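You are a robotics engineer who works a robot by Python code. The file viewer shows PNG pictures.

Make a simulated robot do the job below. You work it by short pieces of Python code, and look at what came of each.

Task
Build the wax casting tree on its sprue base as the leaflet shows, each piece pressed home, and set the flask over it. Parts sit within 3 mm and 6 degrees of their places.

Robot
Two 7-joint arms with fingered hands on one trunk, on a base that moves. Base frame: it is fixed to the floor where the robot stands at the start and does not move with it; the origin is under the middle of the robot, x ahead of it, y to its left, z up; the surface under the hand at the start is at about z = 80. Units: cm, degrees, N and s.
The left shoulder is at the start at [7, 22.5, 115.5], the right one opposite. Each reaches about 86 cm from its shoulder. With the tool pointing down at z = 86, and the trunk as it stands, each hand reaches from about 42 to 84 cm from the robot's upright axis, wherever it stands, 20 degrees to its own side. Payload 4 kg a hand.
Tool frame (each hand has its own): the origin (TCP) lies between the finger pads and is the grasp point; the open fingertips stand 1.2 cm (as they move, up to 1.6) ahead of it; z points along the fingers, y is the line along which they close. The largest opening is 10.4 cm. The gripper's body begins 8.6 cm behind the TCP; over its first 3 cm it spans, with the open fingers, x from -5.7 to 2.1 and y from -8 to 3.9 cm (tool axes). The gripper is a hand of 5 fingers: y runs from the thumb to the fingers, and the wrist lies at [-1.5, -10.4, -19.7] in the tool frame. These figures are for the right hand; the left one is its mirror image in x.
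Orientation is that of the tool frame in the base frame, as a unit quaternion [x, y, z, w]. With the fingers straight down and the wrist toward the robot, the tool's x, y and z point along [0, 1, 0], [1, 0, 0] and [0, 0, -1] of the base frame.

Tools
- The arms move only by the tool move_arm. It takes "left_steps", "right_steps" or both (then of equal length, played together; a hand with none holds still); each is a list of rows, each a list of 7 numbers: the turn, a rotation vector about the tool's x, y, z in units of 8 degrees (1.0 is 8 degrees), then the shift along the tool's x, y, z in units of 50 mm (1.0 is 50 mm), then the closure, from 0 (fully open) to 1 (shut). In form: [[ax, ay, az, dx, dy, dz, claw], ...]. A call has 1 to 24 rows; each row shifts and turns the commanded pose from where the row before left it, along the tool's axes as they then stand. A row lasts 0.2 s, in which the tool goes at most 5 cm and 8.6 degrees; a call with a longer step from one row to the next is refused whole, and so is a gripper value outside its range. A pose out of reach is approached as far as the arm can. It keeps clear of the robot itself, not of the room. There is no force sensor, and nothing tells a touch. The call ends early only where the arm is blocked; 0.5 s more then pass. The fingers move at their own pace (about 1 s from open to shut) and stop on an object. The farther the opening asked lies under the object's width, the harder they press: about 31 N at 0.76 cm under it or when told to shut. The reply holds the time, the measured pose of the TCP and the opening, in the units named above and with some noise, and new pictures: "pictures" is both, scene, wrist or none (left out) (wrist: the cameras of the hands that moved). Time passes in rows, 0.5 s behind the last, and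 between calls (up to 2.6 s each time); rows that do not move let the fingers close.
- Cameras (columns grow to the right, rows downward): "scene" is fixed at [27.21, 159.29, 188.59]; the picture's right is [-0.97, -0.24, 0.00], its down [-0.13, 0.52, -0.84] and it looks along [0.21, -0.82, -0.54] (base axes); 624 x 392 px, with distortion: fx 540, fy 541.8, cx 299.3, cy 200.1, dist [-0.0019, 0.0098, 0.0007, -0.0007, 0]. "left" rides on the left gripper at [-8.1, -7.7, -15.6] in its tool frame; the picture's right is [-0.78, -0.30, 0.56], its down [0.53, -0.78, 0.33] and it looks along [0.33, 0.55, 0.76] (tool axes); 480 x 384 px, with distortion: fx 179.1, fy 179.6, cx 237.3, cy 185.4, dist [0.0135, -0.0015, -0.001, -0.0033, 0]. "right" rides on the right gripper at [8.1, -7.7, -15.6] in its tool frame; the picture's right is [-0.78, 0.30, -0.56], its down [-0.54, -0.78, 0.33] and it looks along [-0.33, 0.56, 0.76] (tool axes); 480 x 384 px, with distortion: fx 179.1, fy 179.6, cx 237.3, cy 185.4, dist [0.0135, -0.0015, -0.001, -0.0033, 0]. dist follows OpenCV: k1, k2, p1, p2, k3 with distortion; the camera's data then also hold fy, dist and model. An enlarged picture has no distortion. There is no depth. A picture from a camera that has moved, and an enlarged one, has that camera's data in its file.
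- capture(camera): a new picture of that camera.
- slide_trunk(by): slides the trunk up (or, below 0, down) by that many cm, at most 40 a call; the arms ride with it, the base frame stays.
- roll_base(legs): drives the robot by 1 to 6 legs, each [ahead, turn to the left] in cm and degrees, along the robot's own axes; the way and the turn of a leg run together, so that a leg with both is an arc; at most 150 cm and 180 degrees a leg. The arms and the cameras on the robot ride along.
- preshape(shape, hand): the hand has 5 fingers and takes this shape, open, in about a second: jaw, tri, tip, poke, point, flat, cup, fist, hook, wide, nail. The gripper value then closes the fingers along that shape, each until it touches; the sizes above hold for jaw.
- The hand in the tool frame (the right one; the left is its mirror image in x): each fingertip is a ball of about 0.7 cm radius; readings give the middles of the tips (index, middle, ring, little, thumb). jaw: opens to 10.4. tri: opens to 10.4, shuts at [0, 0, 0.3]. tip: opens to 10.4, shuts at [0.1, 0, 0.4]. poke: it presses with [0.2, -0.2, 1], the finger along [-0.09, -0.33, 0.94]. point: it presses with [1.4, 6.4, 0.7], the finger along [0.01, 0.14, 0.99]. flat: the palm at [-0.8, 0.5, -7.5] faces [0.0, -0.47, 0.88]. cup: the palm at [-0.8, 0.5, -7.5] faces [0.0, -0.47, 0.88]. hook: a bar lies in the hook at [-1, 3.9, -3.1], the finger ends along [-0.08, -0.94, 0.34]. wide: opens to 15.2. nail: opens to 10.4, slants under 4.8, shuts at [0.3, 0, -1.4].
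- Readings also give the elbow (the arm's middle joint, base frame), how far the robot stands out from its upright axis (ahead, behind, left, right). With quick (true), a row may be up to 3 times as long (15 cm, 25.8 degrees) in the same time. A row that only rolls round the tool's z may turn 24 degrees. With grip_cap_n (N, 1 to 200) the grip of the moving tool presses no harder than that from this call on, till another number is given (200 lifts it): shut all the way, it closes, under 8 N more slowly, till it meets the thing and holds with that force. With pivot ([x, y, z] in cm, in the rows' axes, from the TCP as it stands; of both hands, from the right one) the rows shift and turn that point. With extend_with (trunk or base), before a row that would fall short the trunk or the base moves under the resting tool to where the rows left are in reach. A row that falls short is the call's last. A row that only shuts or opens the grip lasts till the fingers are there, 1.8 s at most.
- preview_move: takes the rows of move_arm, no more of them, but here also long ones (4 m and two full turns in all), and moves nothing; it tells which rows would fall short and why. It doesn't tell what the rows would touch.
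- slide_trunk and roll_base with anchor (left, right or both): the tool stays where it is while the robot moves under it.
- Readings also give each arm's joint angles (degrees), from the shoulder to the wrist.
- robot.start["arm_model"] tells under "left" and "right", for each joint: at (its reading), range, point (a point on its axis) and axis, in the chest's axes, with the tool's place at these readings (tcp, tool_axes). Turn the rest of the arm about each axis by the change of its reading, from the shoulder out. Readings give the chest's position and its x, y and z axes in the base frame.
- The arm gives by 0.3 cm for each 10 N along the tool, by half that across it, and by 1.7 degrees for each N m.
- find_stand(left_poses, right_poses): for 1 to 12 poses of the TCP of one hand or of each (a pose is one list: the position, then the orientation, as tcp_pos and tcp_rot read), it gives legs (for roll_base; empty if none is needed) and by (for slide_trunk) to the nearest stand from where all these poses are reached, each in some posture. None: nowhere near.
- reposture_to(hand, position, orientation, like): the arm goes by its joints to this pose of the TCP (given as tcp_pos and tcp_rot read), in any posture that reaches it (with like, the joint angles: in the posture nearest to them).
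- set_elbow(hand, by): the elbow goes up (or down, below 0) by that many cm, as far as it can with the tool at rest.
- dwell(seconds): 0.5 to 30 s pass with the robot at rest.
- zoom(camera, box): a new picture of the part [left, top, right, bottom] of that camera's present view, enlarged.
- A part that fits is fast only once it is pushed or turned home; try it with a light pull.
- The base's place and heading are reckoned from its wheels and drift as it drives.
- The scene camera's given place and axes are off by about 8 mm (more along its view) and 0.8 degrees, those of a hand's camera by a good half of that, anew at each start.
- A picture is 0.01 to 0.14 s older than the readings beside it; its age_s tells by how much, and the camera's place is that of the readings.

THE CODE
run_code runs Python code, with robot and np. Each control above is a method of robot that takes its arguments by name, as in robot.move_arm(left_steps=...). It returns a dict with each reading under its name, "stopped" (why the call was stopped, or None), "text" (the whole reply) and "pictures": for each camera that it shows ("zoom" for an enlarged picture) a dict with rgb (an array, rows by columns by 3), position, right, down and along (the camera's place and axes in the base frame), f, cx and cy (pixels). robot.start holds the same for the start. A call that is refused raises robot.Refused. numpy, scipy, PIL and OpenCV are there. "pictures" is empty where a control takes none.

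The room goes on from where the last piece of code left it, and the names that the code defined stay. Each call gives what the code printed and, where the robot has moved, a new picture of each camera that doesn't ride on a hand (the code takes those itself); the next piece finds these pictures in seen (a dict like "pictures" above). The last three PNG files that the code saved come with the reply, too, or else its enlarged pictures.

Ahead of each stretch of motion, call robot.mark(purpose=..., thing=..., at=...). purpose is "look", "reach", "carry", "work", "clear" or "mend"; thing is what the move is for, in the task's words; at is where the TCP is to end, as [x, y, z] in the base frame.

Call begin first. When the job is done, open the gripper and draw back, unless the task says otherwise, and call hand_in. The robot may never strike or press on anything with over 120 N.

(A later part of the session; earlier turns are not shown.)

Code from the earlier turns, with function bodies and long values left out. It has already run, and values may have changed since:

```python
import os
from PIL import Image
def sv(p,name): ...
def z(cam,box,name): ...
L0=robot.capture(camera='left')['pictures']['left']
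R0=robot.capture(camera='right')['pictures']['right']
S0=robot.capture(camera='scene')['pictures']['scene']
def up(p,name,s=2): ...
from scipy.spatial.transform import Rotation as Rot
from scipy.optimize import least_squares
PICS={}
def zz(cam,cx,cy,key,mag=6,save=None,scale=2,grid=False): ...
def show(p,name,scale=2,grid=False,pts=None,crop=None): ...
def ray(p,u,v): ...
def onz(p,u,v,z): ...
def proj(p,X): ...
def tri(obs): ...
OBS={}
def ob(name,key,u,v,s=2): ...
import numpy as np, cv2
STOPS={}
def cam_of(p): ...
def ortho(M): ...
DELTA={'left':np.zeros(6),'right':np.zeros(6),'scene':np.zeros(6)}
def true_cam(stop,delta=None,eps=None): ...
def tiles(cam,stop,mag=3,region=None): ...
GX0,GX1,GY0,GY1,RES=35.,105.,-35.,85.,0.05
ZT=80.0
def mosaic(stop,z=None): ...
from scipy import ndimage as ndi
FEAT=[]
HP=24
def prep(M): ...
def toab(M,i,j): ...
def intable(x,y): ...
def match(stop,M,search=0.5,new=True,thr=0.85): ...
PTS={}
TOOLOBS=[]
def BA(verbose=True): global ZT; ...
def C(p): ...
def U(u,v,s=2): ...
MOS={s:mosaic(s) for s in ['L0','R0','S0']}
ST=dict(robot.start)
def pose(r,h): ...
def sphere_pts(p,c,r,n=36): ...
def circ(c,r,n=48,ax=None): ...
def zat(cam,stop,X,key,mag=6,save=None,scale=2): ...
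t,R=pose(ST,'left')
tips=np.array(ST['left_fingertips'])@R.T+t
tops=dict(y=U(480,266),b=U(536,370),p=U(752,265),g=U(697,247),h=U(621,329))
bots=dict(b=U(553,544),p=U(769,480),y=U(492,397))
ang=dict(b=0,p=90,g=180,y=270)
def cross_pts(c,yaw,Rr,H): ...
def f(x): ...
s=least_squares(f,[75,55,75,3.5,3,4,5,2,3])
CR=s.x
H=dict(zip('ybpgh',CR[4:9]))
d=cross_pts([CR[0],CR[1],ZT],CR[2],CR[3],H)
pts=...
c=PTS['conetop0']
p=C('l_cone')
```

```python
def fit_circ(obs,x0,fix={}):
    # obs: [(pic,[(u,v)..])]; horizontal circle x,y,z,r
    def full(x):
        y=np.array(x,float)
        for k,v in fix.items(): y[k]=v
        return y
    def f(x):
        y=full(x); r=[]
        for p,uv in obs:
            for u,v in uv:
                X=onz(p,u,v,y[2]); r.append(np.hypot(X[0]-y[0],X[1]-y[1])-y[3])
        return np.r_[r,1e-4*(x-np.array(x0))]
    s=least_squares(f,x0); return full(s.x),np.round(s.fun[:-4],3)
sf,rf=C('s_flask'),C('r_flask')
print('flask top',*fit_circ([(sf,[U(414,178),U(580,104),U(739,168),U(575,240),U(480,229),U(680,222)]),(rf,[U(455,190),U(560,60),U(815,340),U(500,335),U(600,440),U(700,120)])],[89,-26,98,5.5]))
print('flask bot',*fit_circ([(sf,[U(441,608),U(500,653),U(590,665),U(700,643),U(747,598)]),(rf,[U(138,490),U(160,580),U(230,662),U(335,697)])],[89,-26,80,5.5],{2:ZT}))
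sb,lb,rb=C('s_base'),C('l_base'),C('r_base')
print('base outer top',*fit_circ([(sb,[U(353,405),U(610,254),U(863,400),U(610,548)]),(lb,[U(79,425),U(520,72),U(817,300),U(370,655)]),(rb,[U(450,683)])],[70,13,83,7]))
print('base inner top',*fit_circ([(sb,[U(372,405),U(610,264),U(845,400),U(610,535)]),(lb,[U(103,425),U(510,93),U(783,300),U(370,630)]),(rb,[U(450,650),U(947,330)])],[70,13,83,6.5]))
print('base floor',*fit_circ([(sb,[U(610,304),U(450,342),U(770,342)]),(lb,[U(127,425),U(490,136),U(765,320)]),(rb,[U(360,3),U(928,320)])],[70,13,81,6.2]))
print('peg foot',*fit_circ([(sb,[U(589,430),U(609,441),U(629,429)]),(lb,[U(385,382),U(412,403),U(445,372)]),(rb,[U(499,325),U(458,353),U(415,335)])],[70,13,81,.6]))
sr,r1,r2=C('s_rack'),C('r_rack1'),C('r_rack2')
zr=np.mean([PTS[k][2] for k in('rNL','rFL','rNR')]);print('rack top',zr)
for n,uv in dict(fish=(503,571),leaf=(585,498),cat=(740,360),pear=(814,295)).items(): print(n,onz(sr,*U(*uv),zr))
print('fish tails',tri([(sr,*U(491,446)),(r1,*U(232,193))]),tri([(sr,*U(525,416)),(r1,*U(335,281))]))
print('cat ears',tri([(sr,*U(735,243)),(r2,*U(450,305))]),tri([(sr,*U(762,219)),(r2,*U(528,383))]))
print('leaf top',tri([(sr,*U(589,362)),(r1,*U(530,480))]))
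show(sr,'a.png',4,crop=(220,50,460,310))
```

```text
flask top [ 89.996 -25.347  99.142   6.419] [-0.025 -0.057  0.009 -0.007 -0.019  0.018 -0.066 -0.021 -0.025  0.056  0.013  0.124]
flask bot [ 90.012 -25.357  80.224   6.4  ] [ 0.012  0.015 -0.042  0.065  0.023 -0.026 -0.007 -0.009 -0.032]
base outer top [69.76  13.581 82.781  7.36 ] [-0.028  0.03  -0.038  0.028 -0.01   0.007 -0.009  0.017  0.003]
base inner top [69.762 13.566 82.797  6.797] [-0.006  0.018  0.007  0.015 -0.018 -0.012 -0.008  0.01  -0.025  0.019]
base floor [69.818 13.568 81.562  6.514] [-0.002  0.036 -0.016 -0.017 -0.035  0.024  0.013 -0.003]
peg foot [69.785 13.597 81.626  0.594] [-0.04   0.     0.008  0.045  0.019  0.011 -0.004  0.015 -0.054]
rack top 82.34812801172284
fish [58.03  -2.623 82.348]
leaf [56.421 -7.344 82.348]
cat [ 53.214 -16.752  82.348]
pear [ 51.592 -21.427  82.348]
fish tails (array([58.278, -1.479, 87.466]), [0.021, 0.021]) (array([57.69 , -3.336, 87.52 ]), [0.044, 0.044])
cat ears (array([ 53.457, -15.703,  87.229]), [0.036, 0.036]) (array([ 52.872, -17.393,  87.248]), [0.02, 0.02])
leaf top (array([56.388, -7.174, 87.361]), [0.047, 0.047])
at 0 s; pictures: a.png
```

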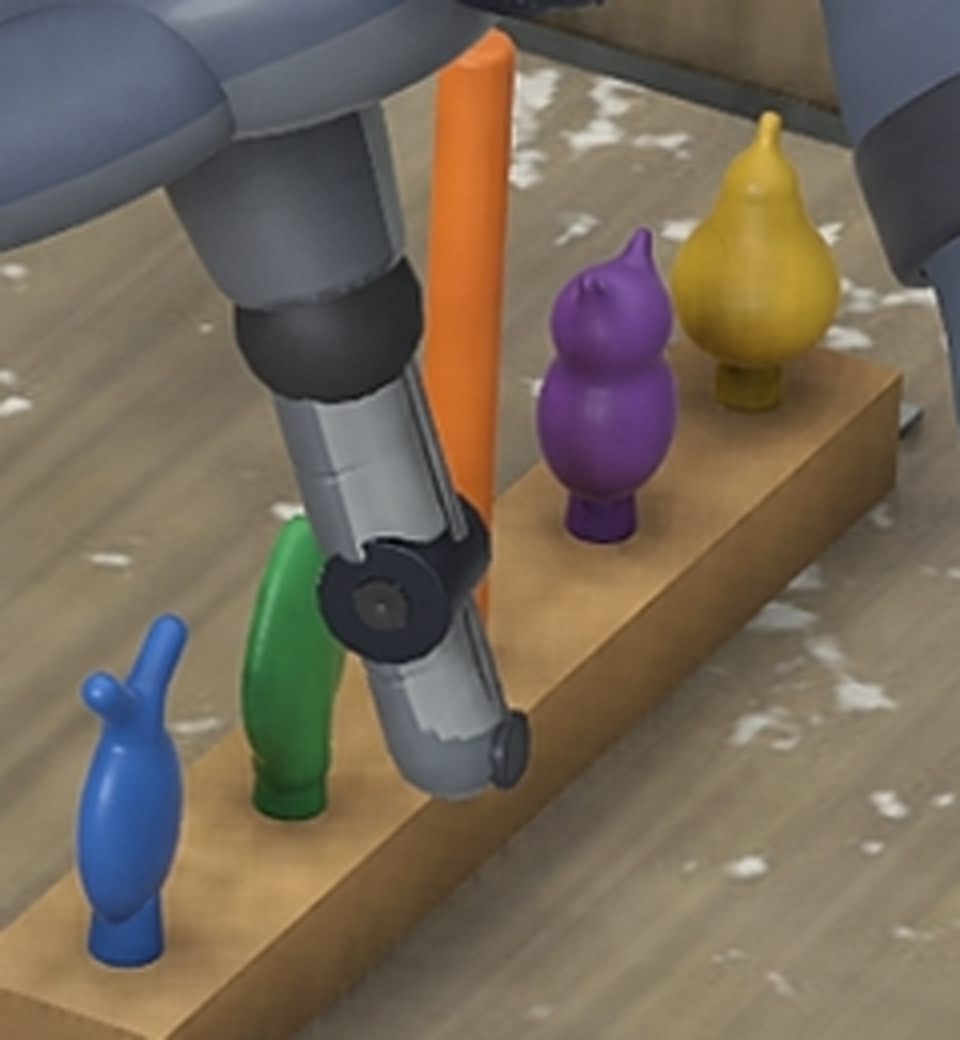

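```python
AM=robot.start['arm_model']
def Rdown(yaw):
    c,s=np.cos(np.radians(yaw)),np.sin(np.radians(yaw))
    return np.array([[-s,c,0],[c,s,0],[0,0,-1.]]).T
def rodr(a,th):
    K=np.array([[0,-a[2],a[1]],[a[2],0,-a[0]],[-a[1],a[0],0]]); return np.eye(3)+np.sin(th)*K+(1-np.cos(th))*K@K
def fk(h,q,jac=False):
    m=AM[h]; R=np.eye(3); t=np.zeros(3); P=[];A=[]
    for a,p,q0,qi in zip(m['axis'],m['point'],m['at'],q):
        a=np.array(a);a=a/np.linalg.norm(a);p=np.array(p); P.append(R@p+t);A.append(R@a)
        Ri=rodr(a,np.radians(qi-q0)); t=t+R@(p-Ri@p); R=R@Ri
    x=R@np.array(m['tcp'])+t; Rt=R@ortho(np.array(m['tool_axes']).T)
    if jac: return x,Rt,np.array(P),np.array(A)
    return x,Rt
def ik(h,x,R,q0,it=150):
    q=np.array(q0,float); rg=np.array(AM[h]['range']); mid=rg.mean(1); half=(rg[:,1]-rg[:,0])/2
    for i in range(it):
        xx,Rt,P,A=fk(h,q,True)
        e=np.r_[(x-xx)/30,Rot.from_matrix(R@Rt.T).as_rotvec()]
        J=np.vstack([np.cross(A,xx-P).T/30,A.T]); Jp=J.T@np.linalg.inv(J@J.T+1e-3*np.eye(6))
        g=-((q-mid)/half)**7*0.15*(i<it-15)
        dq=Jp@e+(np.eye(7)-Jp@J)@g; dq*=min(1,0.2/(abs(dq).max()+1e-9))
        q=np.clip(q+np.degrees(dq),rg[:,0],rg[:,1])
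    return q,np.linalg.norm(e),np.minimum(q-rg[:,0],rg[:,1]-q).min(),P[3]
PSI=-18.75
POSES={'right':[('cone',[71.8,-14.2,84.2],PSI),('base',[69.8,13.6,85.6],PSI),('pear',[51.6,-21.4,84.3],PSI),('fish',[58,-2.6,84.6],PSI),('blue',[73.3,12.4,93],PSI),('purple',[71,17.1,94.5],PSI),('rod',[54.8,-12,91.5],PSI),('rodup',[69.8,13.6,101],PSI),('flask',[90,-25.4,96],PSI),('flaskup',[69.8,13.6,118],PSI)],
'left':[('cross',[75.06,56.5,82.6],-7.7),('crossto',[69.8,13.6,88.9],-108.7),('leaf',[56.4,-7.3,85],PSI),('green',[66.3,14.8,91],PSI)]}
def evalstand(x,y,hd,dz):
    Rb=rodr([0,0,1],np.radians(hd)); o=np.array([x,y,115.47+dz]); s=''
    for h in POSES:
        for n,p,yaw in POSES[h]:
            q,e,mg,el=ik(h,Rb.T@(np.array(p)-o),Rb.T@Rdown(yaw),AM[h]['at'],80)
            s+=f' {n}:'+(f'{mg:.0f}' if e<0.004 else 'X')
    print((x,y,hd,dz),s)
for st in [(12,0,0,0),(12,0,0,10),(15,0,0,10),(15,0,0,18),(19,25,-18.75,5),(19,25,-18.75,15),(16,5,0,12),(16,3,15,12)]: evalstand(*st)
S=C(dict(S0,stop='S0'))
for uv in [(719,668),(745,632)]: print('leg',onz(S,*U(*uv),0))
qq=lambda y:list(Rot.from_matrix(Rdown(y)).as_quat())
print(robot.find_stand(left_poses=[p+qq(y) for n,p,y in POSES['left'][:2]],right_poses=[p+qq(y) for n,p,y in POSES['right']])['text'])
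```

```text
(12, 0, 0, 0)  cone:30 base:10 pear:3 fish:28 blue:11 purple:4 rod:10 rodup:11 flask:40 flaskup:7 cross:45 crossto:27 leaf:24 green:30
(12, 0, 0, 10)  cone:21 base:7 pear:X fish:24 blue:9 purple:2 rod:16 rodup:11 flask:38 flaskup:10 cross:24 crossto:30 leaf:33 green:36
(15, 0, 0, 10)  cone:19 base:8 pear:X fish:23 blue:11 purple:4 rod:11 rodup:12 flask:44 flaskup:12 cross:40 crossto:32 leaf:30 green:29
(15, 0, 0, 18)  cone:13 base:4 pear:X fish:15 blue:8 purple:1 rod:10 rodup:10 flask:42 flaskup:12 cross:X crossto:34 leaf:33 green:38
(19, 25, -18.75, 5)  cone:26 base:28 pear:17 fish:10 blue:31 purple:25 rod:12 rodup:33 flask:X flaskup:32 cross:34 crossto:39 leaf:11 green:20
(19, 25, -18.75, 15)  cone:18 base:19 pear:5 fish:X blue:27 purple:23 rod:5 rodup:31 flask:X flaskup:33 cross:47 crossto:45 leaf:10 green:28
(16, 5, 0, 12)  cone:13 base:16 pear:X fish:15 blue:20 purple:13 rod:8 rodup:20 flask:44 flaskup:21 cross:54 crossto:34 leaf:27 green:31
(16, 3, 15, 12)  cone:8 base:30 pear:X fish:14 blue:33 purple:28 rod:0 rodup:28 flask:35 flaskup:25 cross:23 crossto:25 leaf:18 green:42
leg [ 41.977 -22.436   0.   ]
leg [ 37.565 -35.643   0.   ]
legs: [[0.0, 26.6], [33.54, 0.0], [0.0, -26.6]]
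by: 20.0
at 0 s; pictures: scene
```

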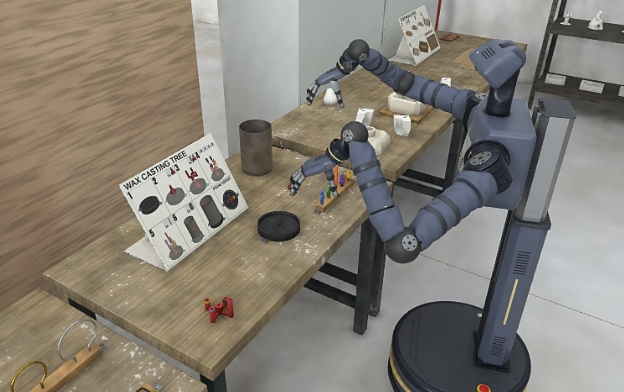

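```python
def evalstand2(x,y,hd,dz):
    Rb=rodr([0,0,1],np.radians(hd)); o=np.array([x,y,115.47+dz])
    for h in POSES:
        for n,p,yaw in POSES[h]:
            q,e,mg,el=ik(h,Rb.T@(np.array(p)-o),Rb.T@Rdown(yaw),AM[h]['at'],120)
            print(h,n,np.round(q),round(e,4),round(mg),np.round(Rb@el+o))
evalstand2(12,0,0,0); print(); evalstand2(14,12,-10,0)
for st in [(12,0,0,-8),(12,10,0,0),(12,10,-10,-5),(14,15,-10,0),(14,15,-18,0),(15,20,-18,-5),(12,8,0,-5),(10,0,8,-5),(10,3,15,-5),(12,4,0,-5)]: evalstand(*st)
```

```text
right cone [  88.   32. -108.   98. -133.   73.  -82.] 0.0 31 [ 48. -38. 114.]
right base [  87.  -13. -107.   64. -122.   81.  -76.] 0.0 10 [ 51. -13. 113.]
right pear [  79.   58. -107.  141. -151.   90.  -71.] 0.0 3 [ 38. -49. 111.]
right fish [  96.   13. -117.  115. -127.   86.  -51.] 0.0 29 [ 51. -28. 118.]
right blue [  95.  -12. -104.   60. -116.   81.  -85.] 0.0 11 [ 51. -14. 118.]
right purple [  95.  -19. -102.   54. -115.   84.  -85.] 0.0 4 [ 49. -10. 118.]
right rod [ 105.   33. -114.  134. -125.   89.  -57.] 0.0 10 [ 47. -39. 122.]
right rodup [ 107.  -12. -103.   66. -105.   86.  -82.] 0.0 11 [ 50. -14. 124.]
right flask [  93.   22.  -99.   45. -109.   60. -131.] 0.0 41 [ 50. -33. 117.]
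right flaskup [ 124.  -16. -100.   49.  -90.   92.  -99.] 0.0 7 [ 45. -12. 133.]
left cross [ 47.  49. -19.  47.  66. -62. -33.] 0.0 45 [ 36.  47. 102.]
left crossto [ 72.  30. -68.  65. 107. -86. -77.] 0.0 29 [ 47.  38. 107.]
left leaf [ 66.  14. -87. 112.  31. -88.  76.] 0.0 27 [ 49.  28. 102.]
left green [ 56.  44. -57. 114.  47. -78.  40.] 0.0 30 [ 40.  44. 103.]

right cone [  85.   36. -104.   96. -134.   65.  -97.] 0.0 30 [ 41. -34. 113.]
right base [  91.   -5. -109.   81. -124.   77.  -75.] 0.0 18 [ 50. -12. 115.]
right pear [  55.   71.  -78.  135. -150.   74.  -99.] 0.0 9 [ 22. -43. 109.]
right fish [  92.   26. -115.  122. -137.   83.  -64.] 0.0 22 [ 45. -29. 116.]
right blue [  98.   -4. -105.   77. -116.   78.  -85.] 0.0 19 [ 50. -13. 119.]
right purple [ 100.  -10. -104.   75. -114.   81.  -82.] 0.0 13 [ 50.  -9. 120.]
right rod [  93.   51. -103.  136. -133.   85.  -81.] 0.0 8 [ 35. -39. 116.]
right rodup [ 110.   -3. -103.   83. -106.   82.  -83.] 0.0 20 [ 48. -13. 126.]
right flask [  91.   10.  -93.   18. -100.   55. -159.] 0.0 13 [ 49. -21. 116.]
right flaskup [127.  -5. -99.  69. -88.  87. -99.] 0.0 18 [ 44. -11. 135.]
left cross [  8.  64.  -4.  85.  65. -56.  -1.] 0.0 59 [ 34.  62. 102.]
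left crossto [ 65.  34. -62.  81.  99. -80. -59.] 0.0 35 [ 53.  45. 104.]
left leaf [ 73.   3. -94. 103.  36. -90.  92.] 0.0 25 [ 56.  27. 106.]
left green [ 66.  43. -72. 121.  43. -83.  64.] 0.0 23 [ 52.  50. 106.]
(12, 0, 0, -8)  cone:36 base:11 pear:X fish:25 blue:11 purple:3 rod:10 rodup:10 flask:35 flaskup:X cross:45 crossto:24 leaf:27 green:30
(12, 10, 0, 0)  cone:26 base:27 pear:4 fish:19 blue:29 purple:22 rod:4 rodup:29 flask:27 flaskup:25 cross:53 crossto:30 leaf:19 green:31
(12, 10, -10, -5)  cone:35 base:15 pear:8 fish:24 blue:15 purple:9 rod:12 rodup:15 flask:X flaskup:10 cross:52 crossto:29 leaf:24 green:25
(14, 15, -10, 0)  cone:29 base:23 pear:11 fish:20 blue:24 purple:18 rod:8 rodup:25 flask:X flaskup:23 cross:55 crossto:33 leaf:21 green:26
(14, 15, -18, 0)  cone:32 base:13 pear:16 fish:26 blue:14 purple:8 rod:15 rodup:15 flask:X flaskup:13 cross:51 crossto:34 leaf:18 green:19
(15, 20, -18, -5)  cone:37 base:23 pear:16 fish:20 blue:23 purple:17 rod:13 rodup:24 flask:X flaskup:20 cross:39 crossto:33 leaf:21 green:22
(12, 8, 0, -5)  cone:32 base:24 pear:0 fish:17 blue:26 purple:19 rod:4 rodup:25 flask:27 flaskup:20 cross:48 crossto:27 leaf:23 green:31
(10, 0, 8, -5)  cone:33 base:21 pear:X fish:23 blue:22 purple:14 rod:6 rodup:21 flask:39 flaskup:14 cross:25 crossto:21 leaf:27 green:34
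(10, 3, 15, -5)  cone:29 base:30 pear:X fish:14 blue:29 purple:28 rod:X rodup:26 flask:39 flaskup:19 cross:18 crossto:13 leaf:15 green:36
(12, 4, 0, -5)  cone:33 base:18 pear:X fish:21 blue:19 purple:12 rod:6 rodup:18 flask:33 flaskup:12 cross:48 crossto:26 leaf:26 green:31
at 0 s; pictures: none, as the robot has not moved
```

```python
POSES={'right':[('cone',[71.8,-14.2,84.2],PSI),('base',[69.8,13.6,85.6],PSI),('pear',[51.6,-21.4,84.3],PSI),('pear+30',[51.6,-21.4,84.3],PSI+30),('pearup',[51.6,-21.4,92],PSI+30),('cat',[53.2,-16.7,84.5],PSI),('catup',[53.2,-16.7,95],PSI),('fish',[58,-2.6,84.6],PSI),('purple',[71,17.1,94.5],PSI),('rod',[54.8,-12,91.5],PSI),('rod+30',[54.8,-12,91.5],PSI+30),('rodup',[69.8,13.6,101],PSI),('flask',[90,-25.4,96],PSI),('flaskup',[69.8,13.6,118],PSI)],
'left':[('cross',[75.06,56.5,82.6],-7.7),('crossto',[69.8,13.6,88.9],-108.7),('leaf',[56.4,-7.3,85],PSI)]}
for st in [(11,9,-5,0),(10,8,0,0),(9,6,0,0),(13,12,-10,0),(11,12,-12,0),(14,16,-18.75,0),(14,20,-18.75,0)]: evalstand(*st)
```

```text
(11, 9, -5, 0)  cone:29 base:18 pear:9 pear+30:13 pearup:9 cat:11 catup:6 fish:25 purple:13 rod:11 rod+30:11 rodup:20 flask:X flaskup:17 cross:55 crossto:30 leaf:24
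(10, 8, 0, 0)  cone:28 base:23 pear:7 pear+30:11 pearup:7 cat:9 catup:4 fish:24 purple:18 rod:9 rod+30:9 rodup:24 flask:21 flaskup:21 cross:54 crossto:28 leaf:23
(9, 6, 0, 0)  cone:29 base:19 pear:8 pear+30:11 pearup:7 cat:11 catup:6 fish:27 purple:13 rod:11 rod+30:11 rodup:20 flask:11 flaskup:16 cross:50 crossto:27 leaf:26
(13, 12, -10, 0)  cone:29 base:18 pear:10 pear+30:15 pearup:11 cat:11 catup:7 fish:23 purple:13 rod:10 rod+30:11 rodup:19 flask:X flaskup:17 cross:58 crossto:32 leaf:21
(11, 12, -12, 0)  cone:32 base:14 pear:15 pear+30:20 pearup:16 cat:16 catup:12 fish:28 purple:8 rod:16 rod+30:17 rodup:16 flask:X flaskup:12 cross:58 crossto:31 leaf:22
(14, 16, -18.75, 0)  cone:33 base:14 pear:17 pear+30:23 pearup:19 cat:17 catup:13 fish:25 purple:9 rod:15 rod+30:18 rodup:16 flask:X flaskup:14 cross:49 crossto:34 leaf:18
(14, 20, -18.75, 0)  cone:34 base:20 pear:21 pear+30:14 pearup:10 cat:20 catup:16 fish:23 purple:15 rod:17 rod+30:21 rodup:22 flask:X flaskup:20 cross:44 crossto:35 leaf:20
at 0 s; pictures: none, as the robot has not moved
```

```python
from scipy.spatial.transform import Slerp
CMD={'left':dict(p=np.array([53.8,30.24,107.28]),R=Rdown(0),c=0.0),'right':dict(p=np.array([60.8,-18.4,113.97]),R=Rdown(0),c=0.0)}
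def rows_from(start,poses):
    p,R=start['p'],start['R']; rows=[]
    for P,RR,c in poses:
        rows.append([float(v) for v in np.r_[np.degrees(Rot.from_matrix(R.T@RR).as_rotvec())/8,R.T@(P-p)/5,c]]); p,R=P,RR
    return rows
def seg(a,P,R=None,c=None,v=4.0,w=7.5,n=None,ease=True):
    p0,R0_,c0=a; R=R0_ if R is None else R; c=c0 if c is None else c; P=np.array(P,float)
    ang=np.degrees(Rot.from_matrix(R0_.T@R).magnitude()); k=1.0
    if n is None: n=max(1,int(np.ceil(np.linalg.norm(P-p0)/v)),int(np.ceil(ang/w)))
    sl=Slerp([0,1],Rot.from_matrix([R0_,R]))
    return [(p0+(P-p0)*s,sl(s).as_matrix(),c0+(c-c0)*s) for s in np.arange(1,n+1)/n]
def cur(h): return CMD[h]['p'],CMD[h]['R'],CMD[h]['c']
def path(h,*wps,start=None):
    a=start or cur(h); out=[]
    for w in wps:
        out+=seg(a,**w); a=out[-1]
    return out
def preview(h,poses): return robot.preview_move(**{h+'_steps':rows_from(CMD[h],poses)})['text']
for off in [(10,8,0)]:
    off=np.array(off,float)
    for n,p,y in POSES['right']:
        ps=path('right',dict(P=np.array(p)-off,R=Rdown(y),v=4.5,w=8)); print(n,preview('right',ps)[:300])
    for n,p,y in POSES['left']:
        ps=path('left',dict(P=np.array(p)-off,R=Rdown(y),v=4.5,w=8)); print(n,preview('left',ps)[:300])
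```

```text
cone every row is in reach
right fingertips at the last pose, as now bent (base frame): [[67.5, -23.5, 83.9], [67.0, -25.1, 83.8], [66.5, -26.7, 84.2], [65.8, -28.1, 86.1], [56.2, -20.3, 84.0]]
base every row is in reach
right fingertips at the last pose, as now bent (base frame): [[65.4, 4.3, 85.3], [65.0, 2.7, 85.2], [64.4, 1.1, 85.6], [63.8, -0.3, 87.5], [54.2, 7.5, 85.4]]
pear every row is in reach
right fingertips at the last pose, as now bent (base frame): [[47.3, -30.7, 84.0], [46.8, -32.3, 83.9], [46.3, -33.9, 84.3], [45.6, -35.3, 86.2], [36.0, -27.5, 84.1]]
pear+30 every row is in reach
right fingertips at the last pose, as now bent (base frame): [[47.2, -27.6, 84.0], [47.6, -29.3, 83.9], [47.9, -30.9, 84.3], [48.0, -32.5, 86.2], [35.8, -30.5, 84.1]]
pearup every row is in reach
right fingertips at the last pose, as now bent (base frame): [[47.1, -27.6, 91.7], [47.6, -29.3, 91.6], [47.9, -31.0, 92.0], [48.0, -32.5, 93.9], [35.8, -30.5, 91.8]]
cat every row is in reach
right fingertips at the last pose, as now bent (base frame): [[48.9, -26.0, 84.2], [48.4, -27.6, 84.1], [47.9, -29.2, 84.5], [47.2, -30.6, 86.4], [37.6, -22.8, 84.3]]
catup every row is in reach
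right fingertips at the last pose, as now bent (base frame): [[48.9, -26.0, 94.7], [48.4, -27.6, 94.6], [47.9, -29.2, 95.0], [47.2, -30.6, 96.9], [37.6, -22.8, 94.8]]
fish every row is in reach
right fingertips at the last pose, as now bent (base frame): [[53.7, -11.9, 84.3], [53.2, -13.5, 84.2], [52.7, -15.1, 84.6], [52.0, -16.5, 86.5], [42.4, -8.7, 84.4]]
purple every row is in reach
right fingertips at the last pose, as now bent (base frame): [[66.6, 7.9, 94.2], [66.2, 6.2, 94.1], [65.6, 4.6, 94.5], [65.0, 3.2, 96.4], [55.3, 11.0, 94.3]]
rod every row is in reach
right fingertips at the last pose, as now bent (base frame): [[50.5, -21.3, 91.2], [50.0, -22.9, 91.1], [49.5, -24.5, 91.5], [48.8, -25.9, 93.4], [39.2, -18.1, 91.3]]
rod+30 every row is in reach
right fingertips at the last pose, as now bent (base frame): [[50.3, -18.2, 91.2], [50.8, -19.9, 91.1], [51.1, -21.6, 91.5], [51.2, -23.1, 93.4], [39.0, -21.1, 91.3]]
rodup every row is in reach
right fingertips at the last pose, as now bent (base frame): [[65.5, 4.3, 100.7], [65.0, 2.7, 100.6], [64.5, 1.1, 101.0], [63.8, -0.3, 102.9], [54.2, 7.5, 100.8]]
flask every row is in reach
right fingertips at the last pose, as now bent (base frame): [[85.7, -34.6, 95.7], [85.2, -36.3, 95.6], [84.7, -37.9, 96.0], [84.0, -39.3, 97.9], [74.4, -31.5, 95.8]]
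flaskup every row is in reach
right fingertips at the last pose, as now bent (base frame): [[65.4, 4.3, 117.7], [65.0, 2.7, 117.6], [64.5, 1.1, 118.0], [63.8, -0.3, 119.9], [54.2, 7.5, 117.8]]
cross every row is in reach
left fingertips at the last pose, as now bent (base frame): [[70.6, 47.2, 82.3], [71.0, 48.8, 82.2], [71.3, 50.5, 82.6], [71.2, 52.0, 84.5], [59.1, 49.3, 82.4]]
crossto every row is in reach
left fingertips at the last pose, as now bent (base frame): [[57.3, 0.3, 88.7], [58.9, -0.3, 88.6], [60.5, -1.0, 89.0], [62.0, -1.2, 90.9], [61.6, 11.2, 88.8]]
leaf every row is in reach
left fingertips at the last pose, as now bent (base frame): [[51.7, -17.7, 84.7], [52.3, -16.1, 84.6], [52.9, -14.5, 85.0], [53.1, -13.0, 86.9], [40.8, -13.4, 84.8]]
at 0 s; pictures: scene
```

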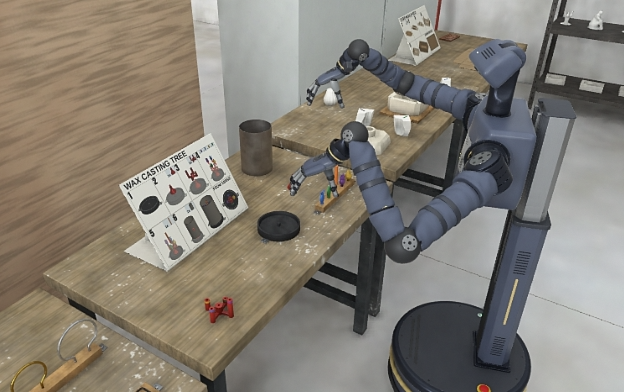

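```python
robot.mark(purpose="reach",thing="red wax sprue cone",at=[71.8,-14.2,84.2])
r=robot.roll_base(legs=[[0,38.7],[12.8,0],[0,-38.7]]); print(r['text'])
r=robot.preshape(shape='tri',hand='right'); print(r['text']); ST=r
```

```text
time_s: 5.3
left_tcp_pos: [64.15, 37.7, 107.38]
left_tcp_rot: [0.71, 0.705, 0.0, -0.002]
left_finger_gap: 10.37
left_shape: jaw
left_fingertips: [[-0.66, 5.8, 0.32], [1.07, 5.89, 0.45], [2.77, 5.94, -0.03], [4.36, 5.77, -1.89], [0.04, -5.96, 0.14]]
left_joint angles: [57.5, 47.5, -21.9, 111.8, 54.0, -107.4, 32.2]
left_elbow: [37.87, 54.12, 104.72]
right_tcp_pos: [70.78, -10.89, 113.92]
right_tcp_rot: [0.71, 0.704, 0.0, 0.0]
right_finger_gap: 10.36
right_shape: jaw
right_fingertips: [[0.77, 5.79, 0.33], [-1.15, 5.86, 0.32], [-2.8, 5.87, -0.02], [-4.33, 5.64, -1.83], [-0.03, -5.91, 0.17]]
right_joint angles: [89.4, 35.6, -55.6, 92.8, -119.7, 100.2, -134.8]
right_elbow: [44.51, -32.79, 116.17]
trunk travel left (down, up): [-65.0, 29.0]
robot x, y, heading: [10.69, 8.02, -0.6]
stands out: [68.4, 27.0, 54.4, 48.5]
chest position: [10.16, 7.87, 115.48]
chest axes: [[1.0, -0.009, -0.0001], [0.009, 1.0, 0.0004], [0.0001, -0.0004, 1.0]]
time_s: 6.2
left_tcp_pos: [64.12, 38.03, 107.32]
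left_tcp_rot: [0.71, 0.705, 0.0, -0.002]
left_finger_gap: 10.37
left_shape: jaw
left_fingertips: [[-0.66, 5.8, 0.32], [1.07, 5.89, 0.45], [2.77, 5.94, -0.03], [4.36, 5.77, -1.89], [0.04, -5.96, 0.14]]
left_joint angles: [57.5, 47.5, -21.9, 111.8, 54.0, -107.4, 32.2]
left_elbow: [37.87, 54.12, 104.72]
right_tcp_pos: [70.7, -10.77, 114.01]
right_tcp_rot: [0.71, 0.704, 0.0, 0.0]
right_finger_gap: 10.19
right_shape: tri
right_fingertips: [[0.98, 5.76, 0.34], [-0.87, 5.87, 0.47], [-2.45, -0.64, -5.18], [-3.54, -0.87, -5.39], [-0.03, -5.91, 0.17]]
right_joint angles: [89.4, 35.6, -55.6, 92.8, -119.7, 100.2, -134.8]
right_elbow: [44.51, -32.79, 116.17]
trunk travel left (down, up): [-65.0, 29.0]
robot x, y, heading: [10.69, 8.02, -0.6]
stands out: [68.4, 27.0, 54.4, 48.4]
chest position: [10.17, 7.92, 115.48]
chest axes: [[1.0, -0.0086, -0.0002], [0.0086, 1.0, -0.0001], [0.0002, 0.0001, 1.0]]
at 6 s; pictures: scene
```

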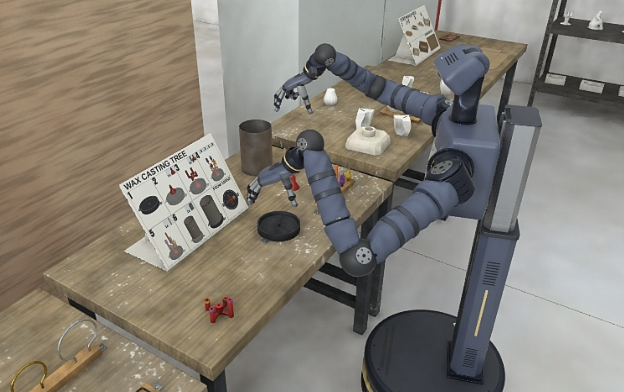

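```python
G0=np.zeros(3)
for s in ['L0','R0','S0']: STOPS[s]['old']=True
def true_cam(stop,delta=None,eps=None,G=None):
    s=STOPS[stop]; d=DELTA[s['cam']] if delta is None else delta
    e=s.get('eps',np.zeros(6)) if eps is None else eps
    R=s['R']@Rot.from_rotvec(np.radians(d[3:]+e[3:])).as_matrix(); o=s['position']+s['R']@(d[:3]+e[:3])
    if s.get('old'):
        G=G0 if G is None else G; Rg=rodr([0,0,1],np.radians(G[2])); o=Rg@o+[G[0],G[1],0]; R=Rg@R
    return o,R
from scipy.sparse import lil_matrix
EPS=np.array([.06,.06,.06,.1,.1,.1])
def BA(verbose=True):
    global ZT,G0
    fs=[F for F in FEAT if len(F['obs'])>1]
    ns=[n for n,l in OBS.items() if len(set(PICS[k]['stop'] for k,_,_ in l))>1]
    hs=[s for s in STOPS if STOPS[s]['cam']!='scene']; cams=['left','right','scene']
    for n in ns:
        if n not in PTS: PTS[n]=tri([(C(k),u,v) for k,u,v in OBS[n]])[0]
    x=np.concatenate([DELTA[c] for c in cams]+[STOPS[s].get('eps',np.zeros(6)) for s in hs]+[G0,[ZT]]+[F['xy'] for F in fs]+[PTS[n] for n in ns])
    i1=21+6*len(hs); i2=i1+1+2*len(fs)
    per={s:([],[],[]) for s in STOPS}
    for i,F in enumerate(fs):
        for s,ab in F['obs'].items(): per[s][0].append(i);per[s][1].append(ab);per[s][2].append(0.01)
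    for i,n in enumerate(ns):
        for k,u,v in OBS[n]:
            p=PICS[k];s=p['stop'];per[s][0].append(len(fs)+i);per[s][1].append([(u-p['cx'])/p['f'],(v-p['cy'])/p['f']]);per[s][2].append(0.03)
    per={s:(np.array(a,int),np.array(b).reshape(-1,2),np.array(c)) for s,(a,b,c) in per.items() if len(a)}
    E12={}
    for s,(idx,ab,sg) in per.items():
        d=np.c_[ab,np.ones(len(ab))]; d/=np.linalg.norm(d,axis=1)[:,None]
        e1=np.cross(d,[0,1,0]);e1/=np.linalg.norm(e1,axis=1)[:,None];E12[s]=(e1,np.cross(d,e1))
    def pts(x): return np.vstack([np.c_[x[i1+1:i2].reshape(-1,2),np.full(len(fs),x[i1])],x[i2:].reshape(-1,3)])
    def rs(x,s,P):
        ci=cams.index(STOPS[s]['cam']); e=x[18+6*hs.index(s):24+6*hs.index(s)] if s in hs else np.zeros(6)
        o,R=true_cam(s,x[6*ci:6*ci+6],e,x[i1-3:i1]); Q=(P-o)@R; e1,e2=E12[s]
        return np.c_[(Q*e1).sum(1),(Q*e2).sum(1)]/per[s][2][:,None]
    sig=np.concatenate([[.3,.3,.4,.3,.3,.3]]*2+[[.6,.6,1.2,.5,.5,.5]]+[EPS]*len(hs)+[[1,1,1],[.5]]); mu=np.zeros(i1+1); mu[i1]=80
    for it in range(12):
        Hh=np.zeros((len(x),len(x))); g=np.zeros(len(x)); P=pts(x); med={}
        for s,(idx,ab,sg) in per.items():
            r=rs(x,s,P[idx]); w=1/np.sqrt(1+(r**2).sum(1)/4); med[s]=np.median(abs(r)); J=np.zeros((len(idx),2,len(x)))
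            ci=cams.index(STOPS[s]['cam']); cols=list(range(6*ci,6*ci+6))+list(range(i1-3,i1))+(list(range(18+6*hs.index(s),24+6*hs.index(s))) if s in hs else [])
            for c in cols:
                y=x.copy();y[c]+=1e-4;J[:,:,c]=(rs(y,s,P[idx])-r)/1e-4
            for a in range(3):
                dd=(rs(x,s,P[idx]+np.eye(3)[a]*1e-4)-r)/1e-4
                for k,i in enumerate(idx):
                    c=(i1+1+2*i+a if a<2 else i1) if i<len(fs) else i2+3*(i-len(fs))+a
                    J[k,:,c]+=dd[k]
            J=(J*w[:,None,None]).reshape(-1,len(x)); Hh+=J.T@J; g+=J.T@(r*w[:,None]).ravel()
        Hh[np.arange(i1+1),np.arange(i1+1)]+=1/sig**2; g[:i1+1]+=(x[:i1+1]-mu)/sig**2
        for cam,fn in TOOLOBS:
            ci=cams.index(cam); d=x[6*ci:6*ci+6]; r=fn(d); J=np.stack([(fn(d+np.eye(6)[k]*1e-4)-r)/1e-4 for k in range(6)],1)
            Hh[6*ci:6*ci+6,6*ci:6*ci+6]+=J.T@J; g[6*ci:6*ci+6]+=J.T@r
        dx=-np.linalg.solve(Hh,g); x=x+dx
        if abs(dx).max()<5e-4: break
    for i,c in enumerate(cams): DELTA[c]=x[6*i:6*i+6].copy()
    for i,s in enumerate(hs): STOPS[s]['eps']=x[18+6*i:24+6*i].copy()
    ZT=float(x[i1]); G0=x[i1-3:i1].copy()
    for i,F in enumerate(fs): F['xy']=x[i1+1+2*i:i1+3+2*i].copy()
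    for i,n in enumerate(ns): PTS[n]=x[i2+3*i:i2+3*i+3].copy()
    for F in FEAT:
        if len(F['obs'])==1:
            s,ab=list(F['obs'].items())[0]; o,R=true_cam(s); d=R@np.r_[ab,1]; F['xy']=(o+d*(ZT-o[2])/d[2])[:2]
    if verbose:
        sd=np.sqrt(np.diag(np.linalg.inv(Hh)))
        for i,c in enumerate(cams[:2]): print(c,DELTA[c],'+-',sd[6*i:6*i+6])
        print('ZT',round(ZT,3),'+-',round(sd[i1],3),'G',G0,len(fs),'features; peg',PTS['peg'])
        for s in list(per)[-(4 if verbose==True else 99):]: print(s,len(per[s][0]),'med',round(float(med[s]),2),STOPS[s].get('eps',''))
def register(cam,stop,mag=3,search=0.6,region=None,verbose=True):
    tiles(cam,stop,mag,region); M=mosaic(stop); n1=match(stop,M,search=search,new=False); BA(False)
    M=mosaic(stop); n2=match(stop,M,search=0.3); BA(verbose); print('matched',n1,n2); return M
M=register('right','R1',search=1.2,verbose=False); M2=register('left','L1',search=0.8,verbose=2)
up(robot.capture(camera='right')['pictures']['right'],'a.png'); up(robot.capture(camera='left')['pictures']['left'],'b.png')
p=zat('scene','S0',[70,-11,118],'s1_rhand',save='c.png')
```

```text
matched (56, 0) (56, 3)
left [ 0.33   0.02   0.248  0.278 -0.037  0.038] +- [0.215 0.211 0.232 0.107 0.085 0.13 ]
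right [-0.038 -0.235 -0.32   0.144 -0.198  0.05 ] +- [0.242 0.222 0.243 0.108 0.09  0.131]
ZT 80.359 +- 0.303 G [ 0.058  0.253 -0.186] 110 features; peg [69.825 13.608 82.894]
L0 85 med 0.22 [ 0.033 -0.022  0.073  0.025  0.01  -0.024]
R0 77 med 0.21 [ 0.027 -0.003 -0.102  0.063  0.008 -0.038]
S0 95 med 0.29 
R1 56 med 0.28 [-0.029 -0.007  0.094 -0.047 -0.03   0.044]
L1 39 med 0.22 [-0.019  0.023 -0.067  0.006 -0.014  0.028]
matched (40, 0) (39, 0)
at 6 s; pictures: a.png, b.png, c.png
```

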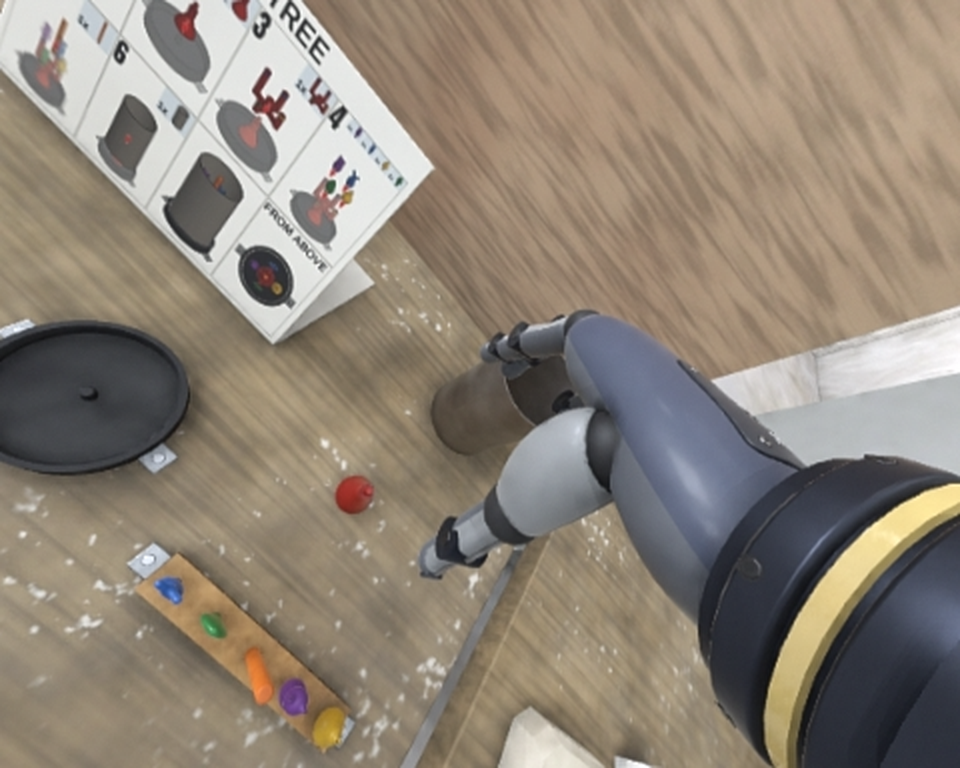

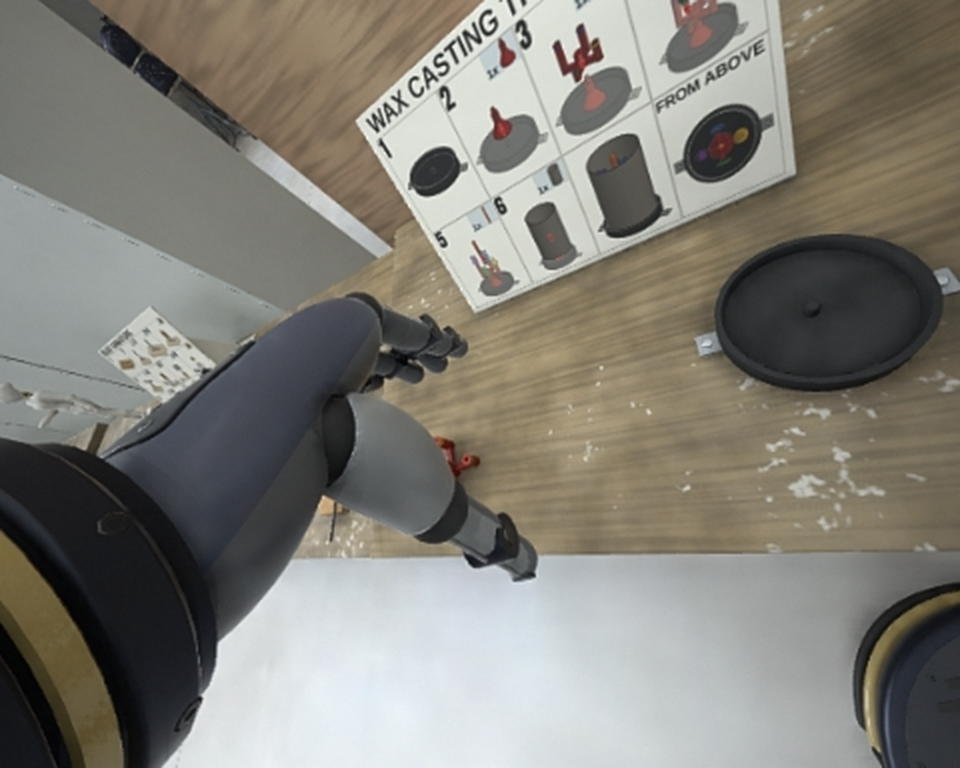

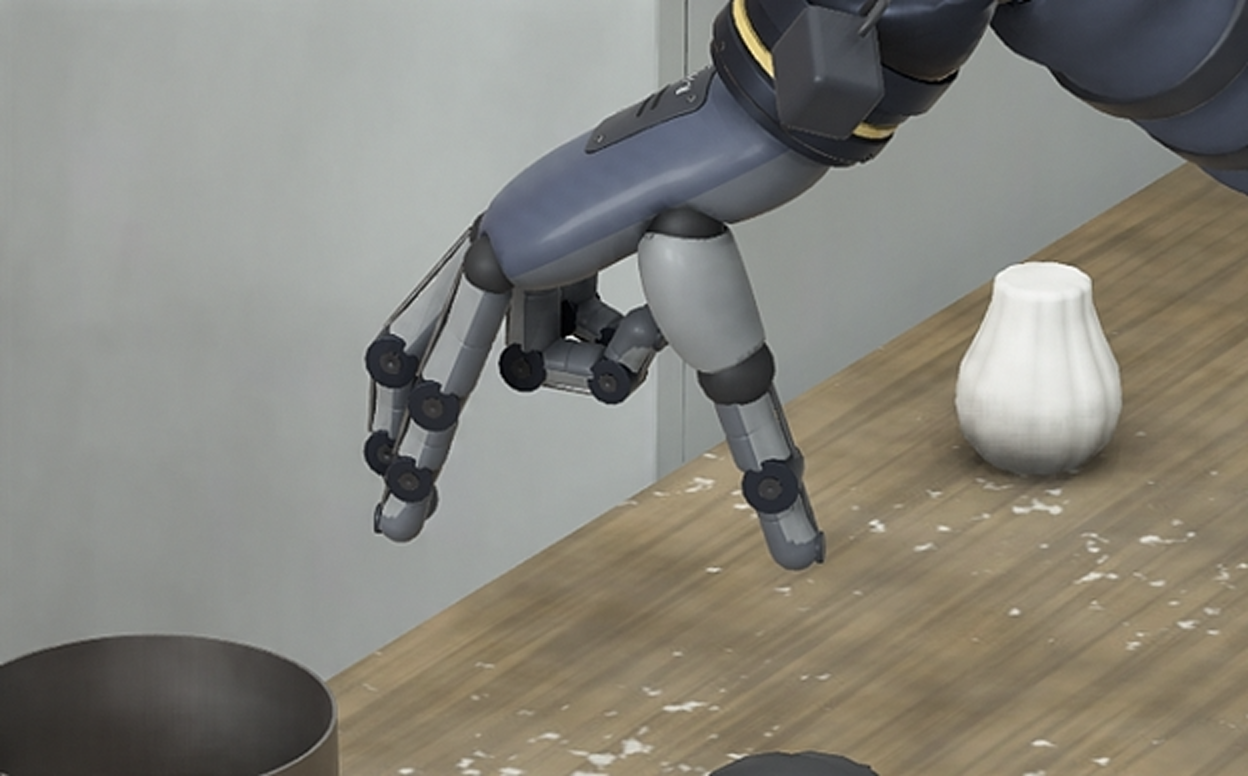

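```python
NOM={'right':(np.array([8.1,-7.74,-15.62]),ortho(np.array([[-0.7762,0.2962,-0.5566],[-0.5345,-0.7774,0.3315],[-0.3345,0.5549,0.7618]]).T)),
     'left':(np.array([-8.1,-7.74,-15.62]),ortho(np.array([[-0.7762,-0.2962,0.5566],[0.5345,-0.7774,0.3315],[0.3345,0.5549,0.7618]]).T))}
def tool(stop,eps=None,G=None):
    o,R=true_cam(stop,np.zeros(6),eps,G); n,N=NOM[STOPS[stop]['cam']]; Rt=R@N.T; return o-Rt@n,Rt
print(tool('R1',np.zeros(6))[0],tool('L1',np.zeros(6))[0],tool('R0',np.zeros(6),np.zeros(3))[0],tool('L0',np.zeros(6),np.zeros(3))[0])
t,R=tool('R1'); tips=np.array([[0.9,5.85,0.33],[-0.87,5.87,0.42],[0,-5.95,0.19]])@R.T+t
p=zat('right','R1',tips[0],'r1_index'); show(p,'a.png',3,pts=np.vstack([sphere_pts(p,c,0.66) for c in tips[:2]]),crop=(160,100,400,300))
p=C('s1_rhand'); show(p,'b.png',4,pts=np.vstack([sphere_pts(p,c,0.66) for c in tips]),crop=(160,200,440,310))
t,R=tool('L1'); tips=np.array([[-0.62,5.87,0.31],[1.09,5.9,0.42],[2.79,5.97,-0.01],[0,-5.97,0.18]])@R.T+t
p=zat('left','L1',tips[0],'l1_index'); p2=zat('left','L1',tips[3],'l1_thumb')
show(p,'t1.png',2,pts=np.vstack([sphere_pts(p,c,0.66) for c in tips[:3]])); show(p2,'t2.png',2,pts=sphere_pts(p2,tips[3],0.68))
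def hcat(names,out):
    ims=[Image.open(n) for n in names]; W=sum(i.width for i in ims); Hh=max(i.height for i in ims); o=Image.new('RGB',(W,Hh)); x=0
    for i in ims: o.paste(i,(x,0)); x+=i.width
    o.save(out)
    for n in names: os.remove(n)
hcat(['t1.png','t2.png'],'c.png')
```

```text
[ 70.542 -10.684 114.16 ] [ 64.188  37.949 107.232] [ 60.722 -18.327 113.94 ] [ 53.749  30.282 107.32 ]
at 6 s; pictures: a.png, b.png, c.png
```

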